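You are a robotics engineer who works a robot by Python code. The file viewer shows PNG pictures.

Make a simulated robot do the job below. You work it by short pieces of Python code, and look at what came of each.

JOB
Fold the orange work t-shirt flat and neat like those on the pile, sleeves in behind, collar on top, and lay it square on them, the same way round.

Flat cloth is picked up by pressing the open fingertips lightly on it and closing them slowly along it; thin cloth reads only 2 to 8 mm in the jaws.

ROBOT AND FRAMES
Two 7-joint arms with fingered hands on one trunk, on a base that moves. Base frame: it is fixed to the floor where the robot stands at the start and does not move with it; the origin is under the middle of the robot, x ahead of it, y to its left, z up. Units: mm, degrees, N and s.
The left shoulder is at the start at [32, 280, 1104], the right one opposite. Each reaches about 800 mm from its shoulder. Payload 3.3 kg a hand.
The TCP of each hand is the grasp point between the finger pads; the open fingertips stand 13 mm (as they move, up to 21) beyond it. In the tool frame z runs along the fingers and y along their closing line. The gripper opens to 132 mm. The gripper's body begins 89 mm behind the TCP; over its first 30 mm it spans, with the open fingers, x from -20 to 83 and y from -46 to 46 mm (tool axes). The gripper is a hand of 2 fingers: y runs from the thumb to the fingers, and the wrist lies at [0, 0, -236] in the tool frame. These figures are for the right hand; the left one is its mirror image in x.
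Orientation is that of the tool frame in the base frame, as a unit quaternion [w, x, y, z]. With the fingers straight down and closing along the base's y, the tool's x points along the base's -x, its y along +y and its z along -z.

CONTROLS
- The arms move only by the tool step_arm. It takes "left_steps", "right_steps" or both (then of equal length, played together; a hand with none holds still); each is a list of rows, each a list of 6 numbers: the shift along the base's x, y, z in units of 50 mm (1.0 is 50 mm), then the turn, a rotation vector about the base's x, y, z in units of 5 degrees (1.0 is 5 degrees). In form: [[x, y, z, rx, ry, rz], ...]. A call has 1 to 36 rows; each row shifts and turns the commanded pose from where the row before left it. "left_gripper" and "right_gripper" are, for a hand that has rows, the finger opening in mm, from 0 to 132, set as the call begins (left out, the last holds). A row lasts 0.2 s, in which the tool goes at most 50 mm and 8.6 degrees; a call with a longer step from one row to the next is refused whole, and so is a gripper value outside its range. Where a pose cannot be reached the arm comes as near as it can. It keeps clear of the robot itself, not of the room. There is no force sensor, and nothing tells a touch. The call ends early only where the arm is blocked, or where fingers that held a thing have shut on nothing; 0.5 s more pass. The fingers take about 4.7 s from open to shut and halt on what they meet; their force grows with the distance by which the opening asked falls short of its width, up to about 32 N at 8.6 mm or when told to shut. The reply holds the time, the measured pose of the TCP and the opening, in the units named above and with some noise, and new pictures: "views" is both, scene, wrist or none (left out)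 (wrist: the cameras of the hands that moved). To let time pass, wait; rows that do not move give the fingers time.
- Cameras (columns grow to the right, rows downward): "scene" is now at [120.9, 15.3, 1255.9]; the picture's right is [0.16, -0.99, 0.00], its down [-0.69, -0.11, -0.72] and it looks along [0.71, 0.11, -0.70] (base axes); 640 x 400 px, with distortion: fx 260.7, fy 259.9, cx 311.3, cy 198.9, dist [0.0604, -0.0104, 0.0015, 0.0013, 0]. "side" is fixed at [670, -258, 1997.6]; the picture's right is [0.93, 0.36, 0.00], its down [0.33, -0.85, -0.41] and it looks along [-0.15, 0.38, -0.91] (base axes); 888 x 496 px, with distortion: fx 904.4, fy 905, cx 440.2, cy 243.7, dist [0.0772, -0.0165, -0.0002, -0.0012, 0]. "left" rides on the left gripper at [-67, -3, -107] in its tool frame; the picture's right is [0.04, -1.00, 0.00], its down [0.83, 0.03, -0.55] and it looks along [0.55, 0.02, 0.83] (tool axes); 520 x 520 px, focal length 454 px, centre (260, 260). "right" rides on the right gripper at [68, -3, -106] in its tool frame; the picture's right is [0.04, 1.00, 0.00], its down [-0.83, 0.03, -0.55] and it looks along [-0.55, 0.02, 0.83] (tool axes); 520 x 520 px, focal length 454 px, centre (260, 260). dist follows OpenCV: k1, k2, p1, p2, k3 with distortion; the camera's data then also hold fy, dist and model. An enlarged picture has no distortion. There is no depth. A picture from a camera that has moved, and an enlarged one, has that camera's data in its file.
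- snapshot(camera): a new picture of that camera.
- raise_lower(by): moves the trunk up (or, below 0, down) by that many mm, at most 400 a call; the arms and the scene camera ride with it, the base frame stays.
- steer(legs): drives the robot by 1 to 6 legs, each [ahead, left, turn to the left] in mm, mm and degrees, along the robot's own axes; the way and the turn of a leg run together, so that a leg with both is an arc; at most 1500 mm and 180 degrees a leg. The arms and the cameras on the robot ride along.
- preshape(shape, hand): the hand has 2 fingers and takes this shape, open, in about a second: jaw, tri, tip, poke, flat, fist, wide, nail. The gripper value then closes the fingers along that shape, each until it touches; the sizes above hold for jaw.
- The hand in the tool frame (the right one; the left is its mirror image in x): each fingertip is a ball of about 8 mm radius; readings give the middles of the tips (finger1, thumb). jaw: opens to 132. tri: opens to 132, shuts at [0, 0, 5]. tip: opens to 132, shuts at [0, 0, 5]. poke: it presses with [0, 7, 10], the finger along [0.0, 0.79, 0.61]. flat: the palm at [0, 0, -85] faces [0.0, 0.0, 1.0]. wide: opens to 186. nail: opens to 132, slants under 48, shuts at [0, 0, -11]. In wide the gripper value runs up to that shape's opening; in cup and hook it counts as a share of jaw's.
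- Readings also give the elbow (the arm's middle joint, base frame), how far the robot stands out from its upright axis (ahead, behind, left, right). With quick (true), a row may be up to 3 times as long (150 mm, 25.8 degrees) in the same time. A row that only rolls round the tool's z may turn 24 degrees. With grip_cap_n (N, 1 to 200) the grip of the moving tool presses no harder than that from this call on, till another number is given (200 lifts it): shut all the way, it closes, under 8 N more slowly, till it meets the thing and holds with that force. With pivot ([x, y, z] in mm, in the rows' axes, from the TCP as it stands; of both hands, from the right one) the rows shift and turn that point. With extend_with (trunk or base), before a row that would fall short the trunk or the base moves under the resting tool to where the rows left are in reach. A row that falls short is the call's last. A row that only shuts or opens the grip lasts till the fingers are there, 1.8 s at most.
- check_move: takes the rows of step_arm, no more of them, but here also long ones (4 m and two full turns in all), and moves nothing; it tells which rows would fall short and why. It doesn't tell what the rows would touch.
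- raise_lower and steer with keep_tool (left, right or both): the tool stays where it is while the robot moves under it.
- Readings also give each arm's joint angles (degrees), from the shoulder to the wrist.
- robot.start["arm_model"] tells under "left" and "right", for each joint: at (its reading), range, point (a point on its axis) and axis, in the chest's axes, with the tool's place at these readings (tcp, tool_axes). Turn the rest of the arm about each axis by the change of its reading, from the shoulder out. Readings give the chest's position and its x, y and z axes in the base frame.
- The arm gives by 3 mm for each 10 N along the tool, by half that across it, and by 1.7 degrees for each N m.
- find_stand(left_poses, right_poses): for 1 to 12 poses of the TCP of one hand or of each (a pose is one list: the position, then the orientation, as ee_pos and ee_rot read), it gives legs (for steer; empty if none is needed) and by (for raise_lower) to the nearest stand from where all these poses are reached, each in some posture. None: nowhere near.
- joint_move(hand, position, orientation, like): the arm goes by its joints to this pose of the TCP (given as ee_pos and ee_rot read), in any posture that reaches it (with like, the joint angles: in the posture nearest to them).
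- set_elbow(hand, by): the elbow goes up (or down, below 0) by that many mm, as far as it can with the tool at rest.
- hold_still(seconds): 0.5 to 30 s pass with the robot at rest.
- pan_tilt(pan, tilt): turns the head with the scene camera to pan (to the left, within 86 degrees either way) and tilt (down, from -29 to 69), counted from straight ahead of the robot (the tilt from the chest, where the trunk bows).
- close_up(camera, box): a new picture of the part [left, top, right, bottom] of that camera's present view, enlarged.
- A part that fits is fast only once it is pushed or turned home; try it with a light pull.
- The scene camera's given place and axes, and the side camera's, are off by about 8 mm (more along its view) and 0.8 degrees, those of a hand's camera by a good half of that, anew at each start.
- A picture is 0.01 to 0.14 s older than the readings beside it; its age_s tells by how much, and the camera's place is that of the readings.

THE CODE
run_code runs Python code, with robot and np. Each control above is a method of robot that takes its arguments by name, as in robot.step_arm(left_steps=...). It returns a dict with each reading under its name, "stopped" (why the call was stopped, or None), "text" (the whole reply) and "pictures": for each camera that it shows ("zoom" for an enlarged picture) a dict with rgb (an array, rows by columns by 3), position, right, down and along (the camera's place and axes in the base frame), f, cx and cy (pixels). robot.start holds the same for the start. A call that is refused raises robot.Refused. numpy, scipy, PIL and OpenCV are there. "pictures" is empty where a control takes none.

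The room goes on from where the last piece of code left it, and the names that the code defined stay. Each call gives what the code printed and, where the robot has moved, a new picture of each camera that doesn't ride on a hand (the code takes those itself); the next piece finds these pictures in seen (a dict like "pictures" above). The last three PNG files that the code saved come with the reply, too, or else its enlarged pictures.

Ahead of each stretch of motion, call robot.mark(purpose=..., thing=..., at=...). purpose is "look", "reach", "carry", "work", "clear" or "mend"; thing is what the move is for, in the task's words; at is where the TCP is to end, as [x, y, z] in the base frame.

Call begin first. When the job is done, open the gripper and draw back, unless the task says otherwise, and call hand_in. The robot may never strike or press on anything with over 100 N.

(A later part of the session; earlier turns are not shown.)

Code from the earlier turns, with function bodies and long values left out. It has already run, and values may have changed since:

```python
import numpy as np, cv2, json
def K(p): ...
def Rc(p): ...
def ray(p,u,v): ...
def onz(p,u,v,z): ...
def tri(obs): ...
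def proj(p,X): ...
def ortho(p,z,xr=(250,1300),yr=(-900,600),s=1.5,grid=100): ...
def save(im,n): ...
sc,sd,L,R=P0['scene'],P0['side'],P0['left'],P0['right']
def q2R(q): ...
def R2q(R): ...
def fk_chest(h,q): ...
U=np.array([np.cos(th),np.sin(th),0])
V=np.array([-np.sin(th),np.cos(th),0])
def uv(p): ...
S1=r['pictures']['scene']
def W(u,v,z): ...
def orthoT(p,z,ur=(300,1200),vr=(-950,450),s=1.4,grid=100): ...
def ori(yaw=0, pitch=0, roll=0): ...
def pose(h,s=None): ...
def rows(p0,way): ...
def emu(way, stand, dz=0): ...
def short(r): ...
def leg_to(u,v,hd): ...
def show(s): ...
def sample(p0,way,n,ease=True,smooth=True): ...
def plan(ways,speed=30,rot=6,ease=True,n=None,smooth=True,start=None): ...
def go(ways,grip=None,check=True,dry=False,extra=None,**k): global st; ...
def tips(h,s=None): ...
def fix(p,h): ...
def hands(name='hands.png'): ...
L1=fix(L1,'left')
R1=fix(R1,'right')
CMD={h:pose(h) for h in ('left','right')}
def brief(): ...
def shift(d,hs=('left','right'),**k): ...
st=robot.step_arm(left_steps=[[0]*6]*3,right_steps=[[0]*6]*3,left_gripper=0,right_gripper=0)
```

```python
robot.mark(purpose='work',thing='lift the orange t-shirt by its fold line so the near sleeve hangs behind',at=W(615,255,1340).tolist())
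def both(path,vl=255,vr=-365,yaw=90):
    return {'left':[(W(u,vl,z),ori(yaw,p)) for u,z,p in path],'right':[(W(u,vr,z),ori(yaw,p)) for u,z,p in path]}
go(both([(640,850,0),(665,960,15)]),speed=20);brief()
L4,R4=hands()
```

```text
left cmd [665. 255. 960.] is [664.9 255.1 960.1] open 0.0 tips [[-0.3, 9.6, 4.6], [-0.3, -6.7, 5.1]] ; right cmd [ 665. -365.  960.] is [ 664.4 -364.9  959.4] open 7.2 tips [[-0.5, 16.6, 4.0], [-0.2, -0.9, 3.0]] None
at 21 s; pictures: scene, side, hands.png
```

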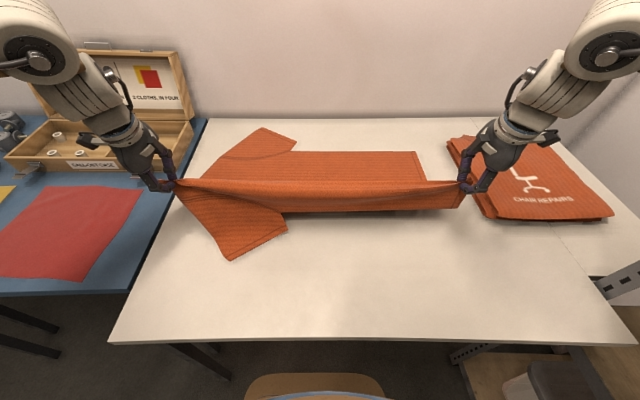

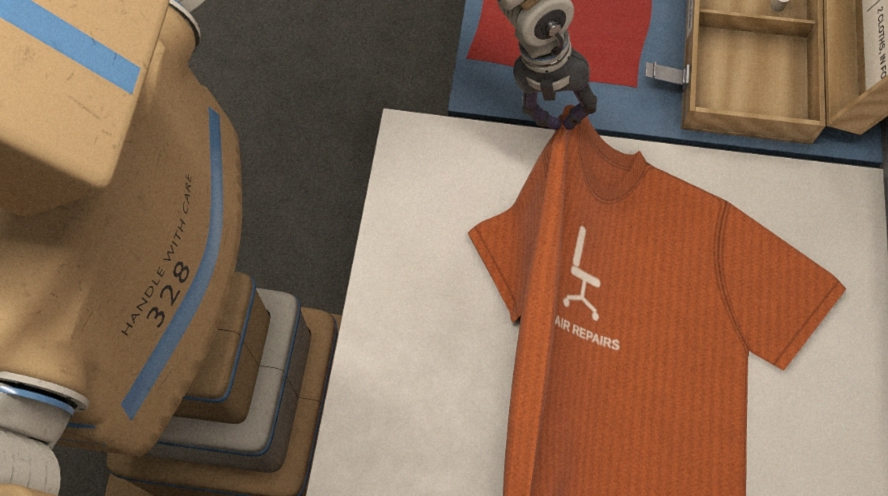

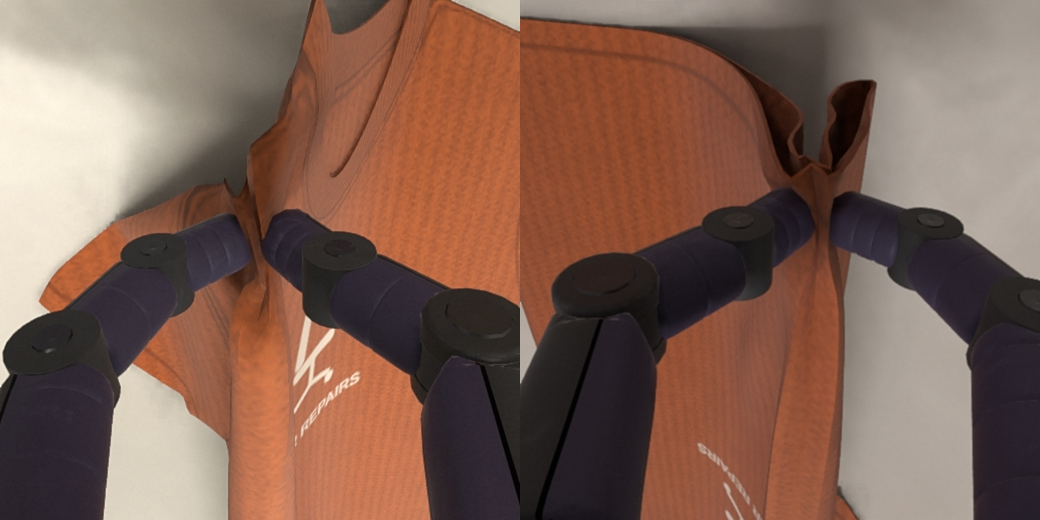

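```python
go(both([(665,1080,32),(635,1220,48),(612,1330,57)],vl=256,vr=-366),speed=24);show(st)
L5,R5=hands()
```

```text
stopped None t 25.8 stand [167.2 -56.5] 0.0 chest [ 174.1  -54.3 1223.5] [0.9735, 0.2278, -0.0209]
left [ 611.8  255.6 1329.9] z [ 0.84  0.   -0.54] y [-0.54  0.   -0.84] open 0.0 tips [[0.2, 8.3, 5.0], [0.6, -7.6, 5.2]] elbow [ 265.5  423.3 1427. ] q [163.4, 47.8, -107.9, 117.9, -79.6, 5.8, -21.0]
right [ 611.5 -366.6 1328.9] z [ 0.84 -0.   -0.55] y [-0.55 -0.   -0.84] open 6.8 tips [[-0.3, 15.1, 4.0], [-0.3, -1.7, 4.0]] elbow [ 266.6 -532.6 1425. ] q [162.6, 48.0, -107.1, 117.5, -80.1, 5.7, -21.6]
at 26 s; pictures: scene, side, hands.png
```

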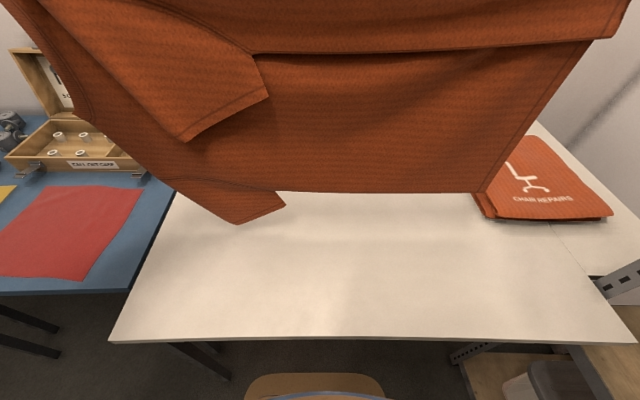

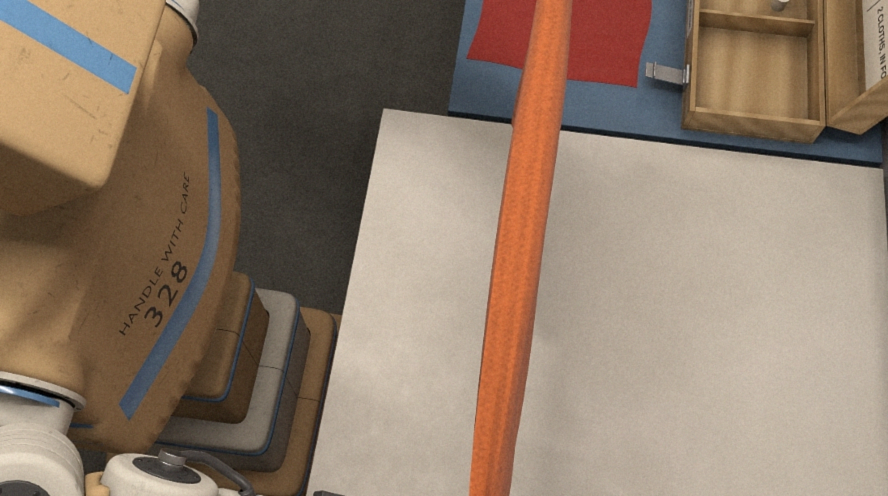

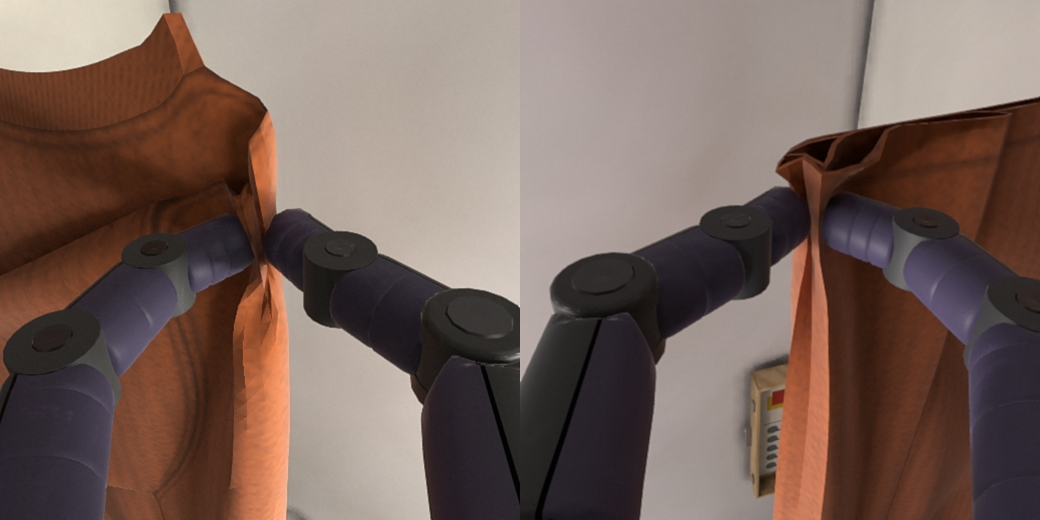

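```python
S5=seen['scene']
def onu(p,a,b,u):
    o,w=ray(p,a,b);return uv(o+w*(u-o@U)/(w@U))
def orthoU(p,u,zr=(750,1350),vr=(-500,400),s=1.0,grid=50):
    zs=np.arange(zr[1],zr[0],-s);vs=np.arange(vr[1],vr[0],-s)
    Vv,Zz=np.meshgrid(vs,zs)
    X=U*u+Vv.ravel()[:,None]*V+Zz.ravel()[:,None]*np.array([0,0,1.])
    m=proj(p,X).reshape(Zz.shape+(2,)).astype(np.float32)
    im=cv2.remap(np.ascontiguousarray(p['rgb']),m[...,0],m[...,1],cv2.INTER_CUBIC);ov=im.copy()
    for x in range(zr[0],zr[1],grid):
        r=int(round((zr[1]-x)/s));cv2.line(ov,(0,r),(im.shape[1],r),(0,255,255),1)
        for I in (im,ov):cv2.putText(I,str(x),(2,r-2),0,0.4,(0,255,0),1)
    for y in range(vr[0],vr[1],grid):
        c=int(round((vr[1]-y)/s));cv2.line(ov,(c,0),(c,im.shape[0]),(0,255,255),1)
        for I in (im,ov):cv2.putText(I,str(y),(c+2,12),0,0.4,(0,255,0),1)
    return cv2.addWeighted(im,0.75,ov,0.25,0)
save(orthoU(S5,622),'a.png')
```

```text
at 26 s; pictures: a.png
```

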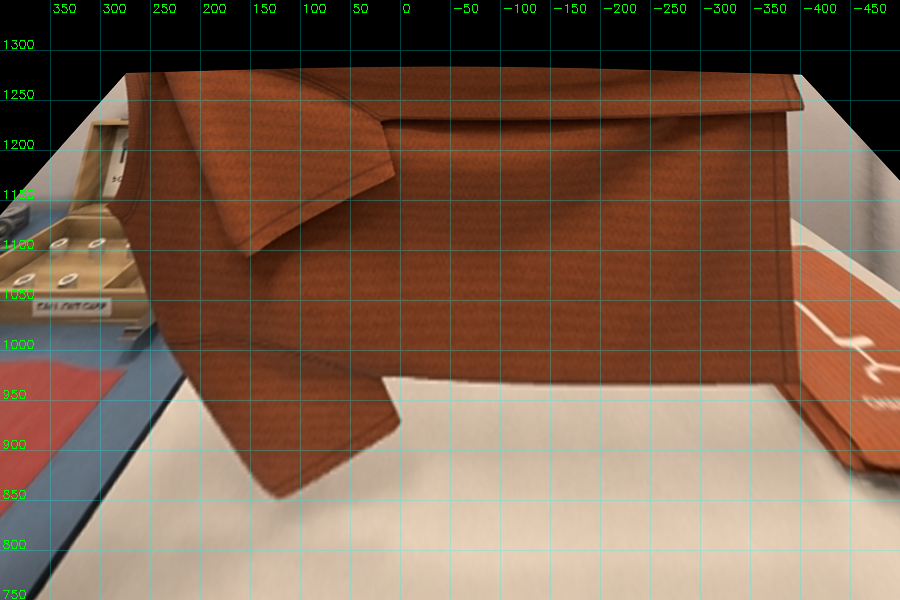

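```python
robot.mark(purpose='work',thing='lay the far sleeve and side of the orange t-shirt face down',at=W(915,256,1052).tolist())
go(both([(624,1298,58),(770,1180,62),(915,1054,66)],vl=256,vr=-366),speed=20);show(st)
L6,R6=hands()
S6=robot.snapshot(camera='scene')['pictures']['scene']
save(orthoT(S6,803,(450,1000),(-480,380),0.9,50),'a.png')
```

```text
stopped None t 31.2 stand [167.2 -56.5] 0.0 chest [ 177.5  -54.2 1224.1] [0.9734, 0.2278, -0.0237]
left [ 915.4  255.8 1053.3] z [ 0.91 -0.   -0.41] y [-0.41  0.   -0.91] open 0.0 tips [[0.2, 8.3, 5.0], [0.6, -7.6, 5.2]] elbow [ 458.9  341.6 1253.1] q [100.4, 28.0, -122.8, 61.8, -15.3, -20.8, -54.9]
right [ 914.7 -366.3 1053. ] z [ 0.91 -0.01 -0.41] y [-0.41 -0.   -0.91] open 6.8 tips [[-0.3, 15.1, 4.0], [-0.3, -1.7, 4.0]] elbow [ 458.4 -447.4 1255. ] q [100.8, 27.3, -124.1, 61.5, -15.4, -20.6, -53.8]
at 32 s; pictures: scene, side, hands.png, a.png
```

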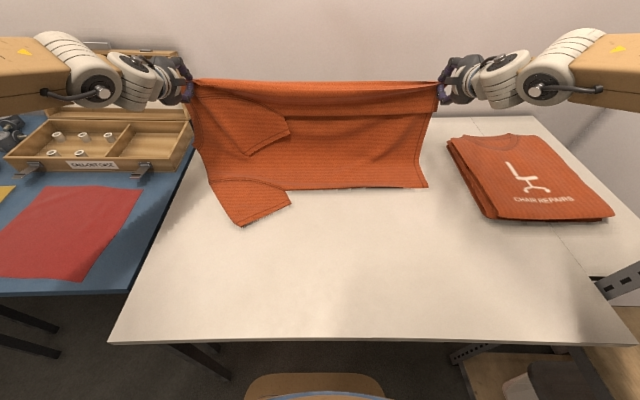

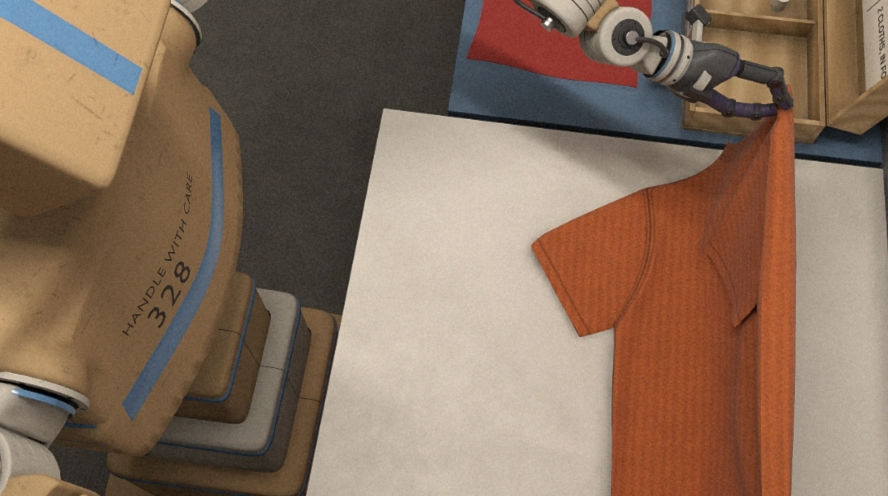

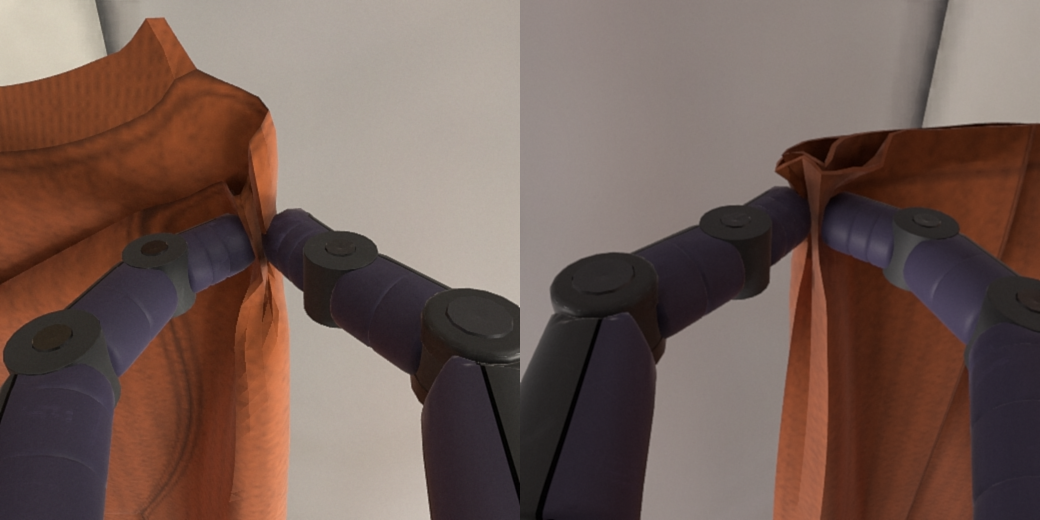

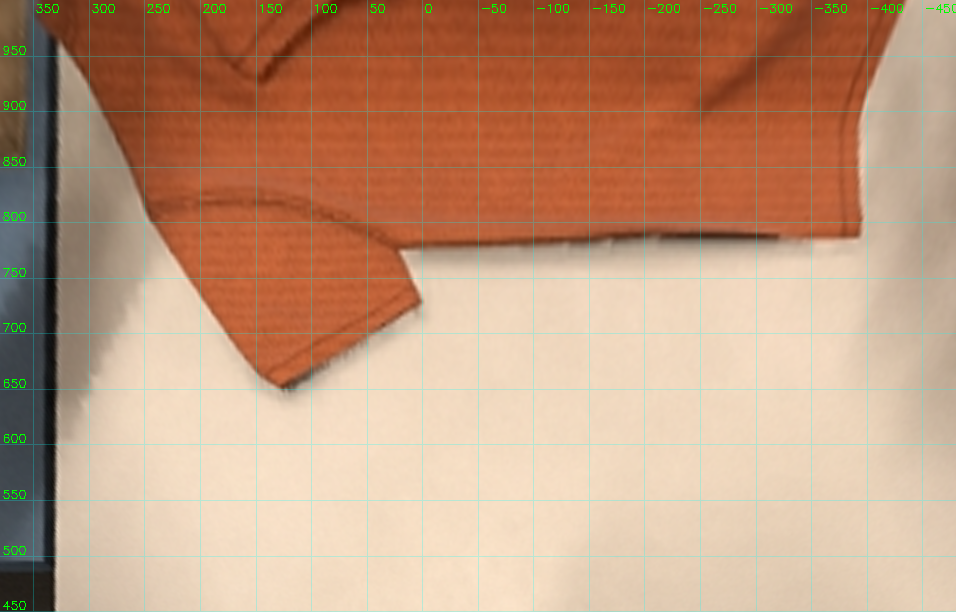

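```python
sd6=seen['side']
print('near sleeve tip',uv(tri([(S6,251,157),(sd6,710,243)])[0]),'far armpit',uv(onz(sd6,614,329,803)),uv(onz(sd6,612,490,803)),uv(onz(sd6,648,189,803)))
robot.mark(purpose='work',thing='fold the orange t-shirt over its far side, near sleeve in behind',at=W(620,256,826).tolist())
def two(path,vl=256,vr=-366,yaw=90):
    return {'left':[(W(u-d,vl,z),ori(yaw,p)) for u,z,p,d in path],'right':[(W(u+d,vr,z),ori(yaw,p)) for u,z,p,d in path]}
go(two([(878,1054,64,1),(845,1032,61,2),(770,962,54,4)]),speed=18);brief()
L7,R7=hands()
z=robot.close_up(camera='scene',box=[150,90,470,290])['pictures']['zoom'];save(z['rgb'],'a.png')
```

```text
near sleeve tip [891.  142.4 838. ] far armpit [775.7  26.2 803. ] [ 785.2 -190.5  803. ] [812.3 251.  803. ]
left cmd [766. 256. 962.] is [766.  255.9 961.5] open 0.0 tips [[0.2, 8.3, 5.0], [0.6, -7.6, 5.2]] ; right cmd [ 774. -366.  962.] is [ 773.6 -366.7  960.2] open 6.8 tips [[-0.3, 15.1, 4.0], [-0.3, -1.7, 4.0]] None
at 36 s; pictures: scene, side, hands.png, a.png
```

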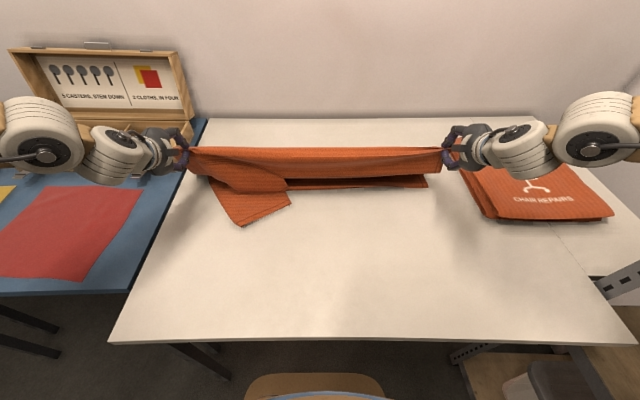

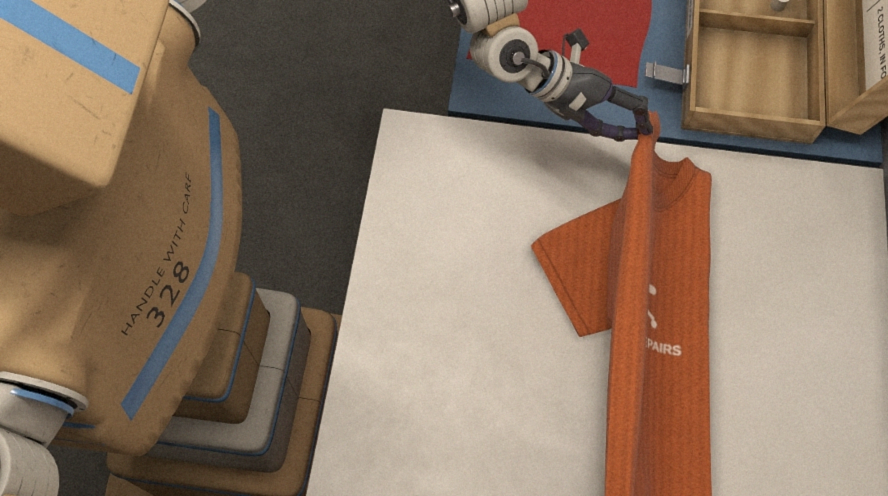

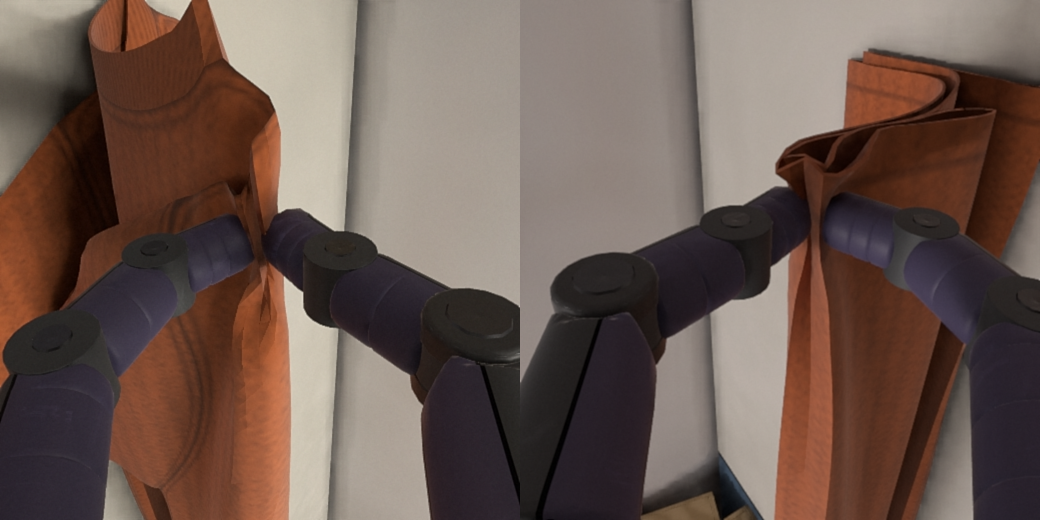

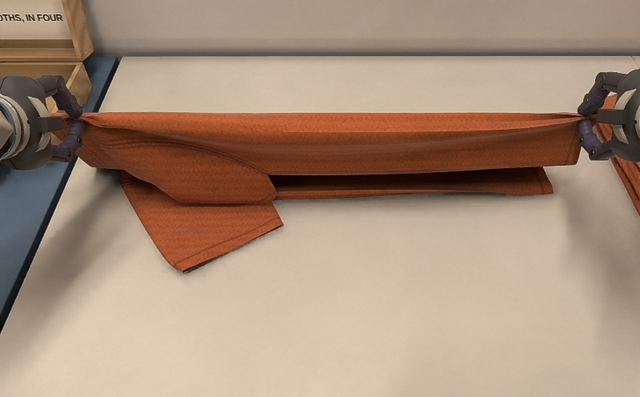

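```python
go(two([(708,898,47,5),(662,855,43,5),(628,828,40,5)]),speed=16);brief()
L8,R8=hands()
S8=robot.snapshot(camera='scene')['pictures']['scene'];D8=robot.snapshot(camera='side')['pictures']['side']
save(np.vstack([orthoT(p,808,(560,940),(-480,380),0.9,50) for p in (S8,D8)]),'a.png')
```

```text
left cmd [623. 256. 828.] is [622.8 256.1 828. ] open 0.0 tips [[0.2, 8.3, 5.0], [0.0, -7.3, 4.9]] ; right cmd [ 633. -366.  828.] is [ 632.4 -366.9  827.3] open 6.8 tips [[0.4, 16.3, 3.2], [-0.2, -1.1, 4.0]] None
at 41 s; pictures: scene, side, hands.png, a.png
```

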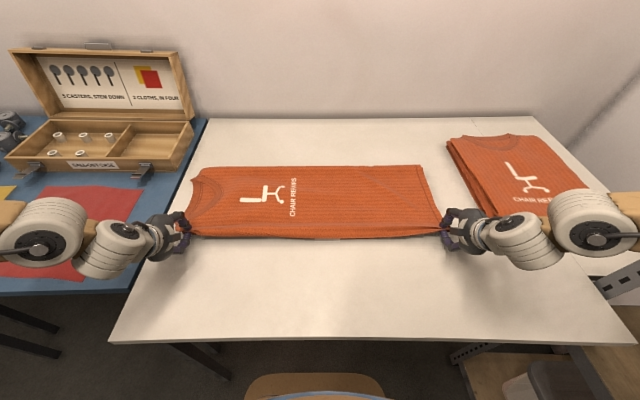

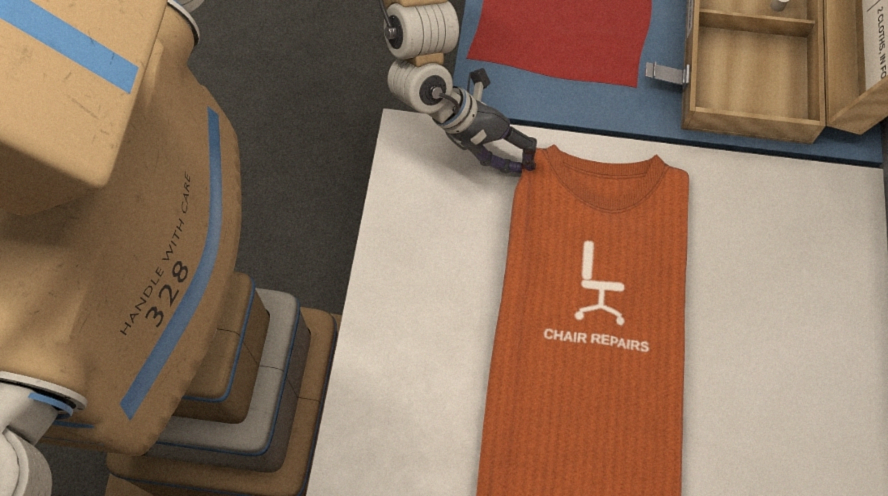

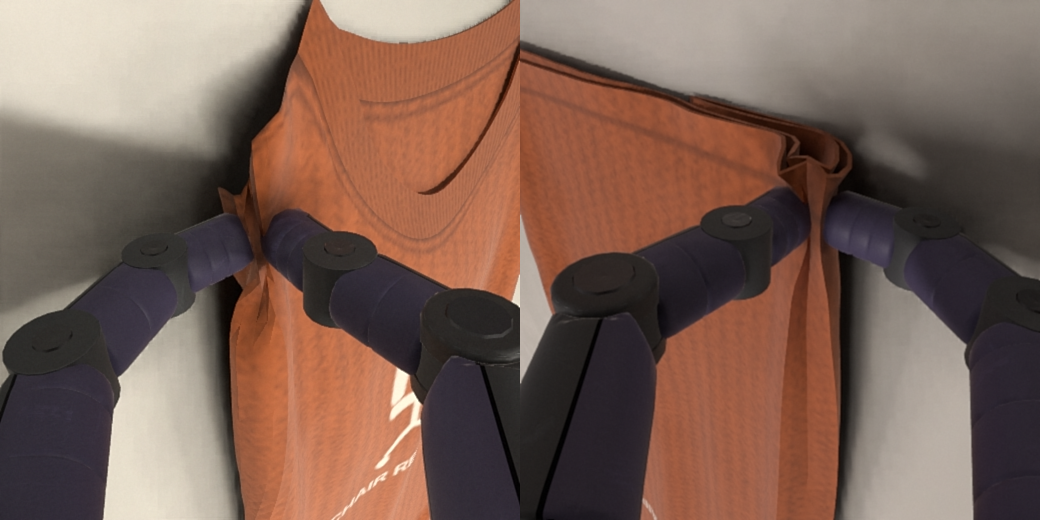

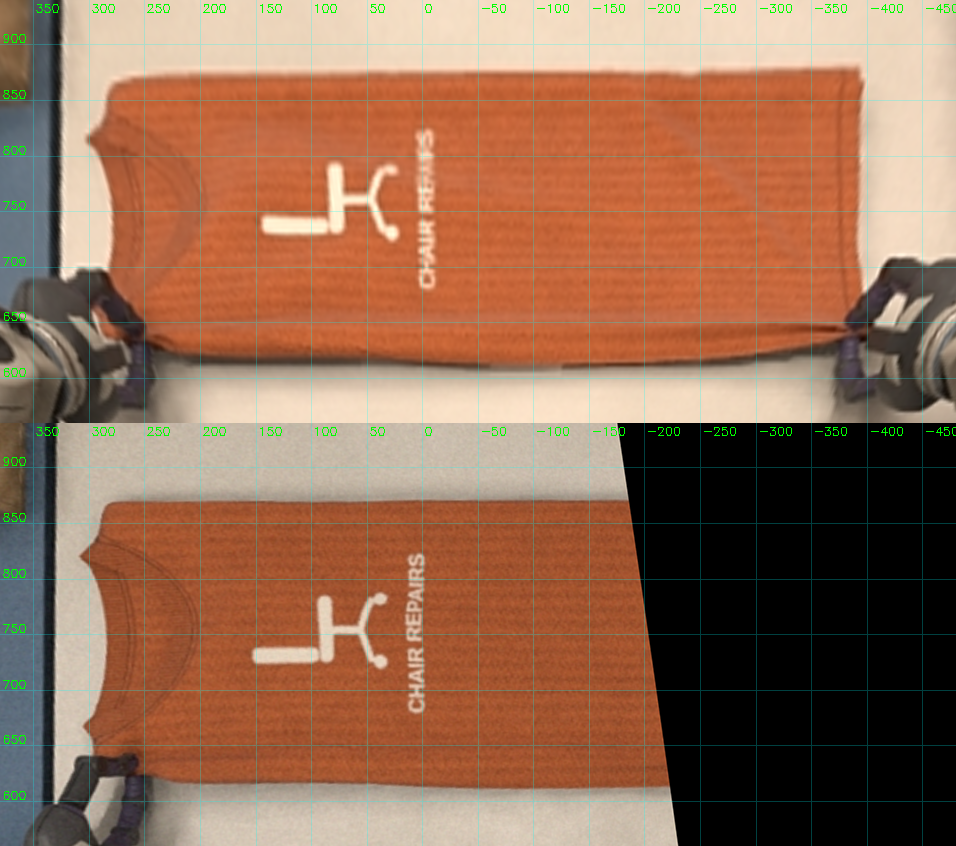

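```python
robot.mark(purpose='mend',thing='widen the far fold of the orange t-shirt to the width of the pile',at=W(838,256,1073).tolist())
go(two([(705,905,47,5),(790,995,56,4),(838,1073,62,4)]),speed=22);brief()
L9,R9=hands()
S9=robot.snapshot(camera='scene')['pictures']['scene'];D9=robot.snapshot(camera='side')['pictures']['side']
save(np.vstack([orthoT(p,803,(560,940),(-480,380),0.9,50) for p in (S9,D9)]),'a.png')
```

```text
left cmd [ 834.  256. 1073.] is [ 834.5  256.2 1072.4] open 0.0 tips [[0.2, 8.3, 5.0], [-0.1, -8.3, 4.8]] ; right cmd [ 842. -366. 1073.] is [ 841.6 -366.6 1072. ] open 6.8 tips [[0.0, 15.5, 3.1], [0.1, -2.4, 4.2]] None
at 46 s; pictures: scene, side, hands.png, a.png
```

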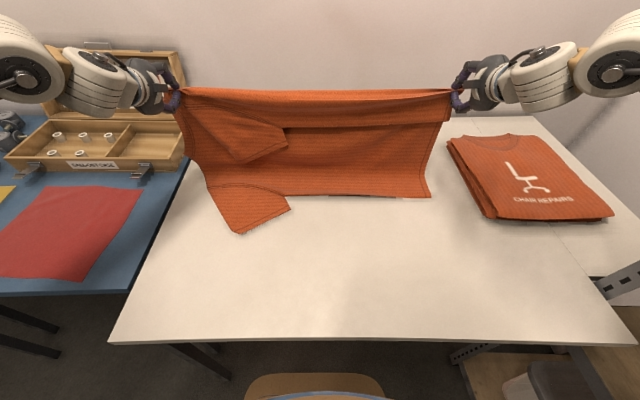

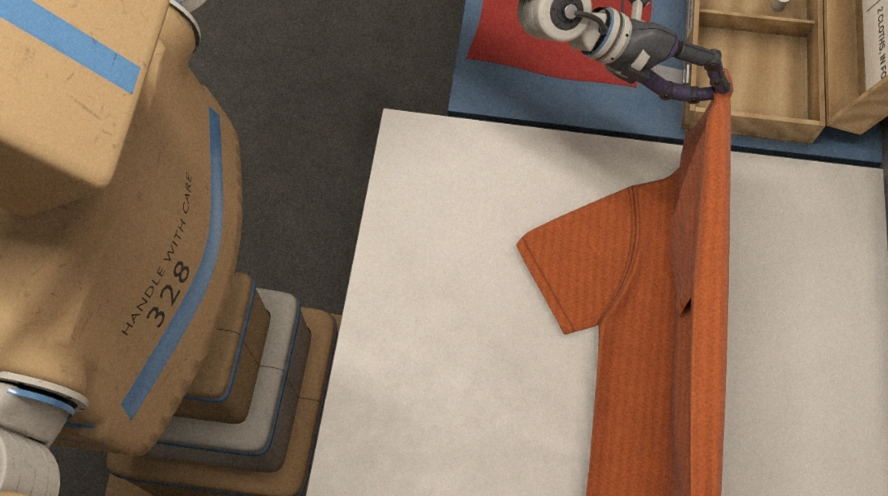

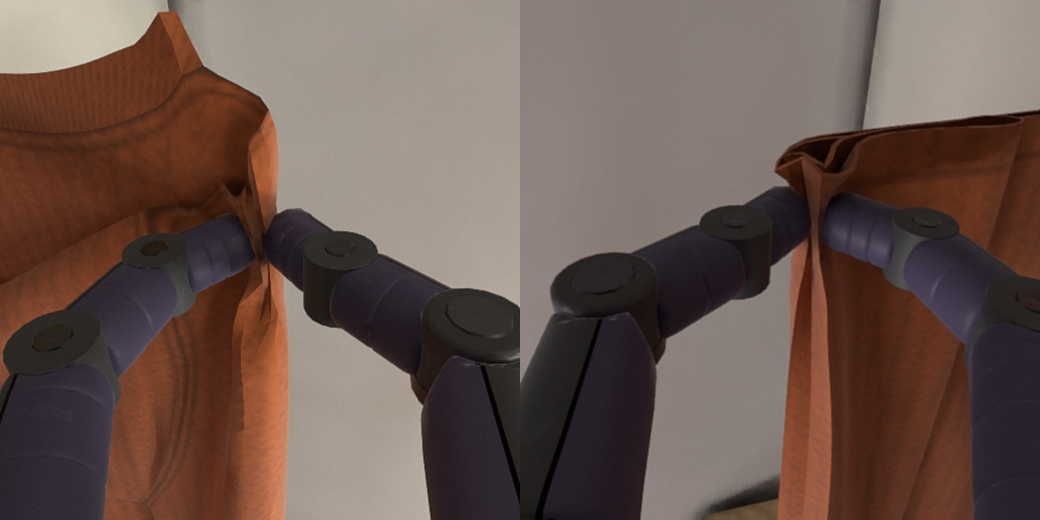

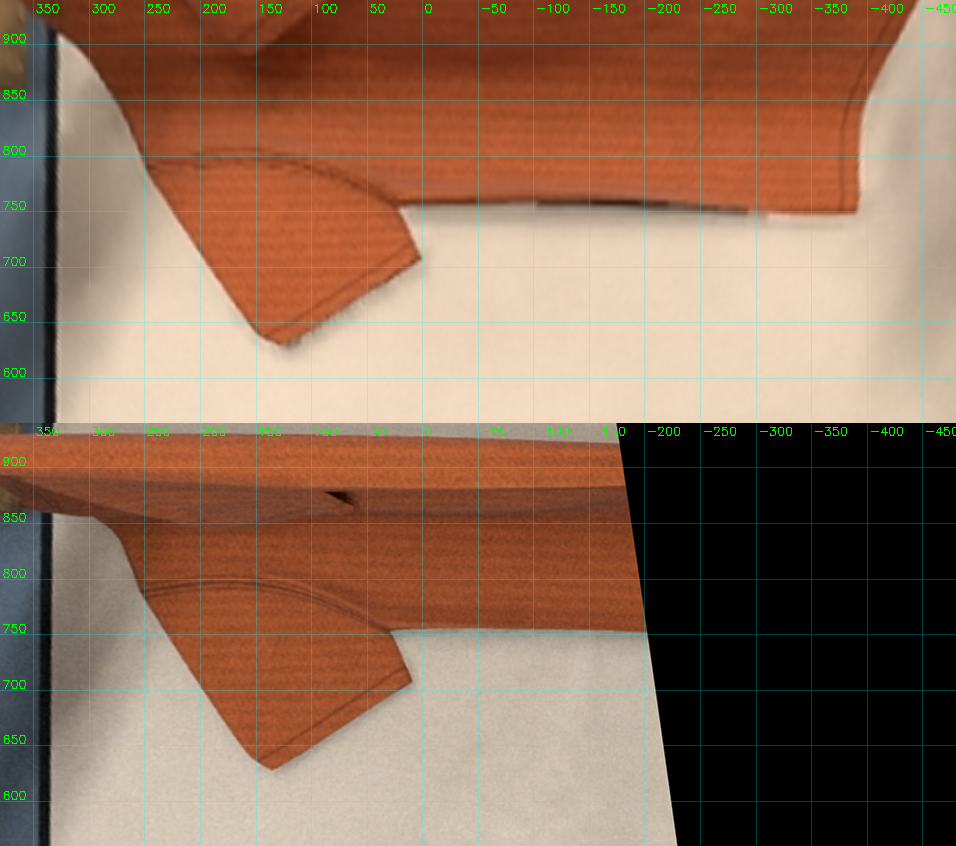

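```python
robot.mark(purpose='work',thing='fold the orange t-shirt over its far side, near sleeve in behind',at=W(578,256,828).tolist())
go(two([(814,1063,61,1),(779,1034,58,0),(704,962,52,-1),(644,900,46,-1),(604,857,42,-1),(576,828,40,-1)]),speed=18);brief()
L8,R8=hands()
S8=robot.snapshot(camera='scene')['pictures']['scene'];D8=robot.snapshot(camera='side')['pictures']['side']
save(np.vstack([orthoT(p,808,(520,900),(-480,380),0.9,50) for p in (S8,D8)]),'a.png')
```

```text
left cmd [577. 256. 828.] is [577.  256.4 828.1] open 0.0 tips [[0.2, 8.3, 5.0], [-0.1, -6.9, 5.0]] ; right cmd [ 575. -366.  828.] is [ 574.5 -366.8  827.8] open 6.8 tips [[0.1, 15.4, 2.5], [0.0, -1.7, 4.1]] None
at 51 s; pictures: scene, side, hands.png, a.png
```

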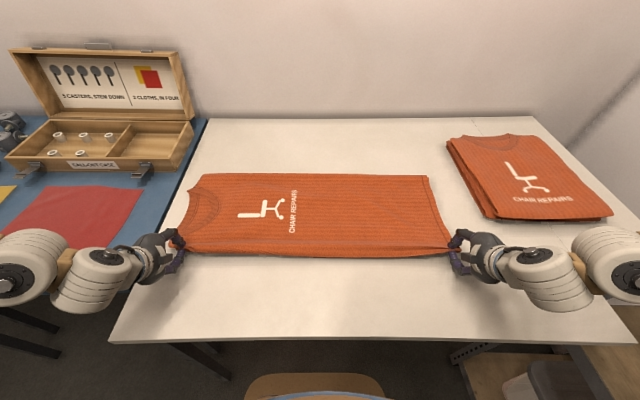

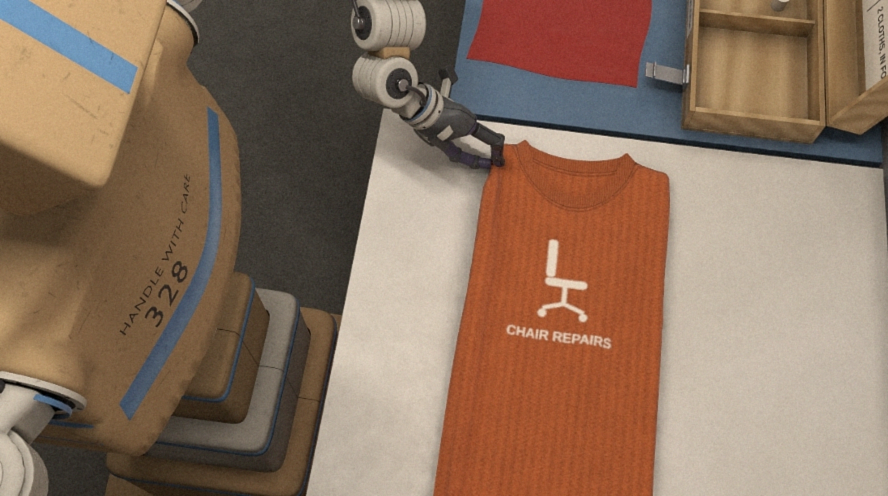

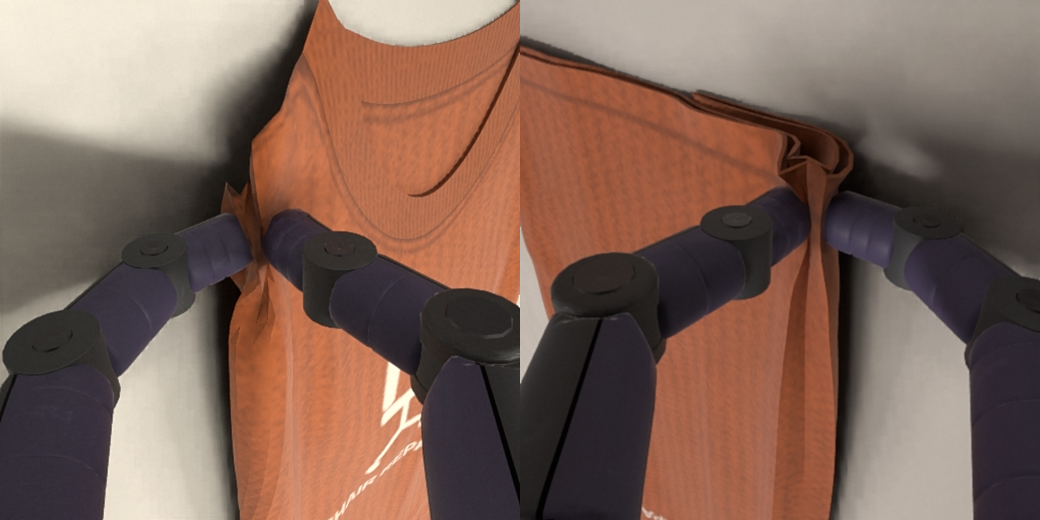

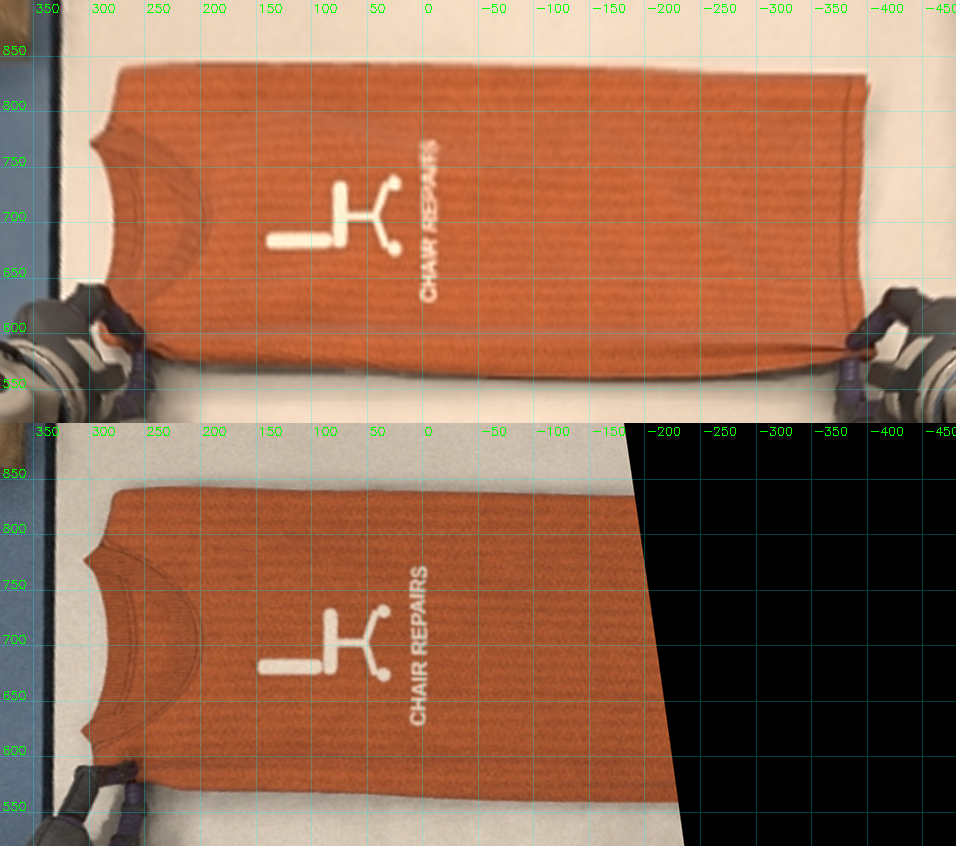

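```python
robot.mark(purpose='clear',thing='let go of the side-folded orange t-shirt',at=W(525,256,930).tolist())
st=robot.step_arm(left_steps=[[0]*6],right_steps=[[0]*6],left_gripper=22,right_gripper=24);brief()
La,Ra=hands('h0.png')
go({'left':[(W(548,262,832),ori(90,40)),(W(525,264,865),ori(90,36)),(W(525,256,935),ori(90,30))],
    'right':[(W(546,-372,832),ori(90,40)),(W(523,-374,865),ori(90,36)),(W(525,-366,935),ori(90,30))]},speed=20);show(st)
Lb,Rb=hands()
S8=robot.snapshot(camera='scene')['pictures']['scene'];D8=robot.snapshot(camera='side')['pictures']['side']
save(np.vstack([orthoT(p,808,(520,900),(-480,380),0.9,50) for p in (S8,D8)]),'a.png')
```

```text
left cmd [577. 256. 828.] is [577.1 256.4 828.2] open 23.2 tips [[0.3, 18.2, 5.0], [0.5, -20.4, 4.3]] ; right cmd [ 575. -366.  828.] is [ 574.6 -366.8  827.9] open 25.8 tips [[0.6, 20.3, 5.0], [0.4, -20.9, 3.6]] None
stopped None t 55.0 stand [167.2 -56.5] 0.0 chest [ 174.8  -54.1 1224.8] [0.9735, 0.2278, -0.0213]
left [525.4 256.7 935.3] z [ 0.5  -0.   -0.87] y [-0.87 -0.   -0.5 ] open 22.8 tips [[0.3, 18.2, 5.0], [0.5, -20.4, 4.3]] elbow [ 379.8  437.4 1300. ] q [118.2, 50.5, -132.0, 144.2, -62.0, -35.8, -4.6]
right [ 524.6 -366.9  934.7] z [ 0.5  -0.01 -0.87] y [-0.87 -0.   -0.5 ] open 25.8 tips [[0.6, 20.3, 5.0], [0.4, -20.9, 3.6]] elbow [ 376.5 -554.5 1276. ] q [110.5, 53.4, -121.1, 144.4, -70.3, -35.5, -3.7]
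at 55 s; pictures: scene, side, h0.png, hands.png, a.png
```

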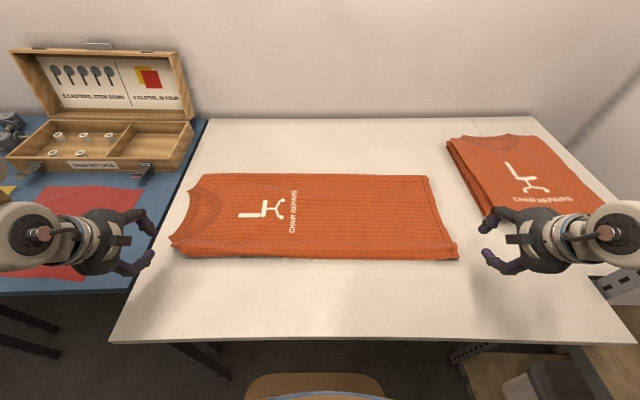

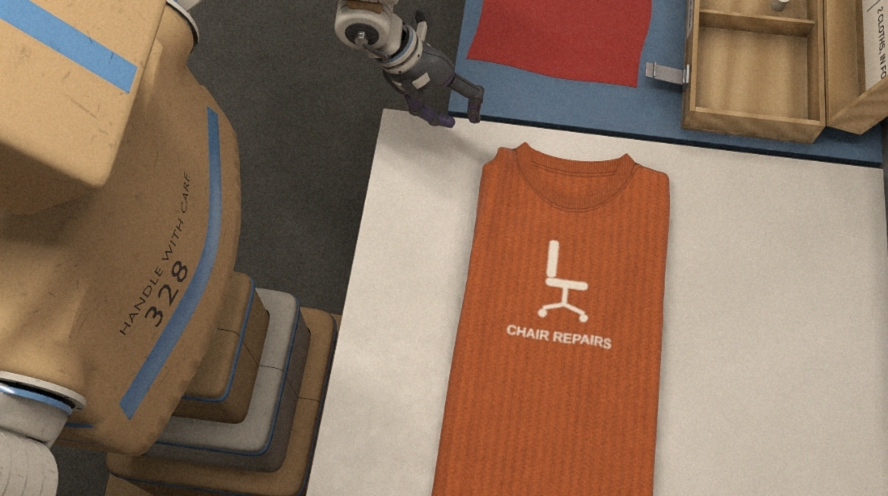

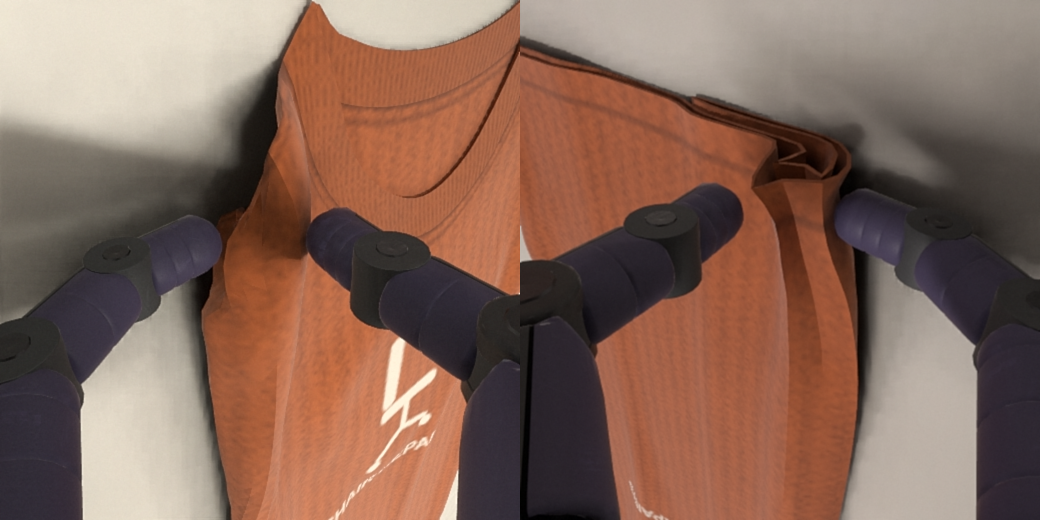

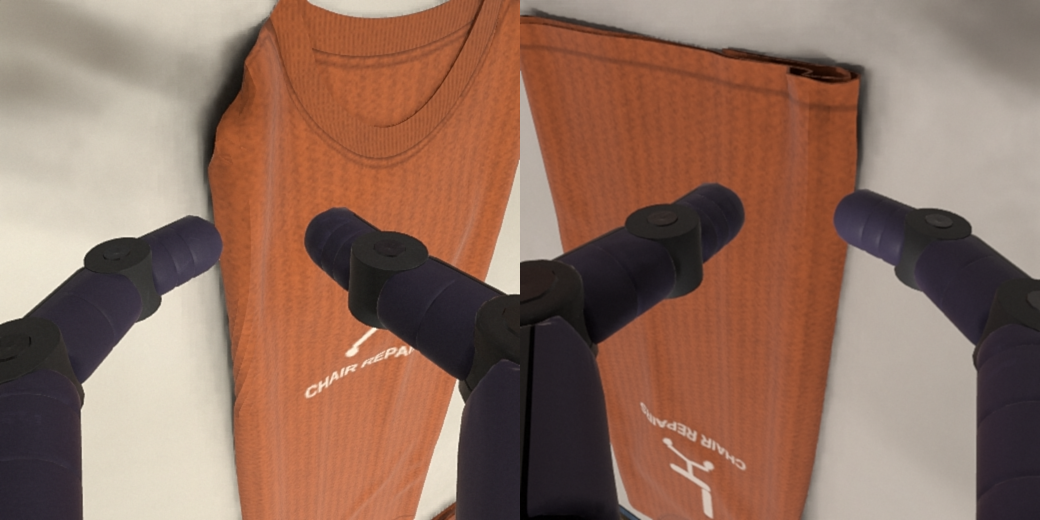

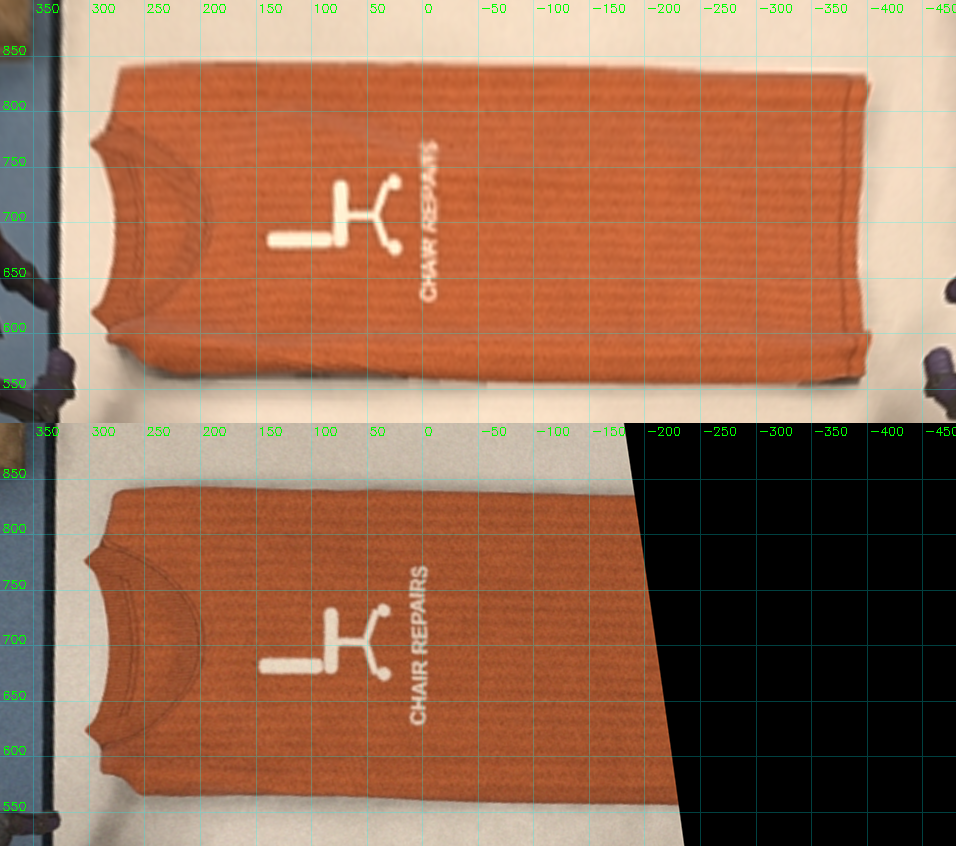

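```python
def chest(s): return np.array(s['chest position'],float),np.array(s['chest axes'],float).T
def to_chest(p,s):
    c,A=chest(s);q=dict(p);q['position']=A.T@(np.array(p['position'])-c)
    for k in ('right','down','along'): q[k]=A.T@np.array(p[k])
    return q
Lc=to_chest(fix(L,'left'),robot.start);sdc=to_chest(sd,robot.start);D8c=to_chest(D8,st)
print('stripe left low',tri([(Lc,344,464),(D8c,219,112),(sdc,151,132)]))
z=robot.close_up(camera='side',box=[0,100,400,496])['pictures']['zoom'];save(z['rgb'],'a.png')
# chest silhouettes: rays that graze the chest's lower edge, in chest axes
for px in [(312,402),(360,383),(415,370),(470,362),(519,358)]:
    o,w=ray(Lc,*px);print(px,[ (o+w*(zz-o[2])/w[2]).round()[:2].tolist() for zz in (-200,-240,-280)])
for px in [(240,200),(238,270),(220,330),(190,390),(160,440),(140,452),(75,440)]:
    o,w=ray(D8c,*px);print(px,[ (o+w*(zz-o[2])/w[2]).round()[:2].tolist() for zz in (-200,-240,-280)])
Lf=fix(L,'left')
for px in [(408,350),(460,309),(513,345)]:
    print('waist',px,[onz(Lf,*px,zz).round()[:2].tolist() for zz in (735,760,790)])
Sn=robot.snapshot(camera='scene')['pictures']['scene']
print('post',uv(tri([(Sn,606,300),(S1,289,255),(sc,597,222)])[0]))
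zz=robot.close_up(camera='scene',box=[540,230,640,360])['pictures']['zoom'];save(zz['rgb'],'b.png')
```

```text
stripe left low (array([  85.37718114,  181.75411677, -135.77043044]), [0.5, 0.3, 0.7])
(312, 402) [[89.0, 202.0], [46.0, 197.0], [2.0, 193.0]]
(360, 383) [[112.0, 158.0], [72.0, 148.0], [31.0, 137.0]]
(415, 370) [[127.0, 110.0], [88.0, 93.0], [49.0, 76.0]]
(470, 362) [[135.0, 62.0], [97.0, 39.0], [59.0, 16.0]]
(519, 358) [[138.0, 19.0], [100.0, -9.0], [63.0, -38.0]]
(240, 200) [[117.0, 103.0], [105.0, 121.0], [93.0, 140.0]]
(238, 270) [[135.0, 14.0], [124.0, 29.0], [113.0, 43.0]]
(220, 330) [[132.0, -60.0], [121.0, -49.0], [110.0, -37.0]]
(190, 390) [[116.0, -132.0], [105.0, -123.0], [93.0, -114.0]]
(160, 440) [[99.0, -189.0], [87.0, -182.0], [74.0, -176.0]]
(140, 452) [[82.0, -204.0], [69.0, -198.0], [56.0, -192.0]]
(75, 440) [[12.0, -201.0], [-4.0, -195.0], [-20.0, -188.0]]
waist (408, 350) [[-7.0, 54.0], [18.0, 64.0], [48.0, 77.0]]
waist (460, 309) [[63.0, -2.0], [84.0, 11.0], [110.0, 27.0]]
waist (513, 345) [[-4.0, -87.0], [21.0, -68.0], [51.0, -47.0]]
post [ 475.3 -669.4  789.7]
at 55 s; pictures: a.png, b.png
```

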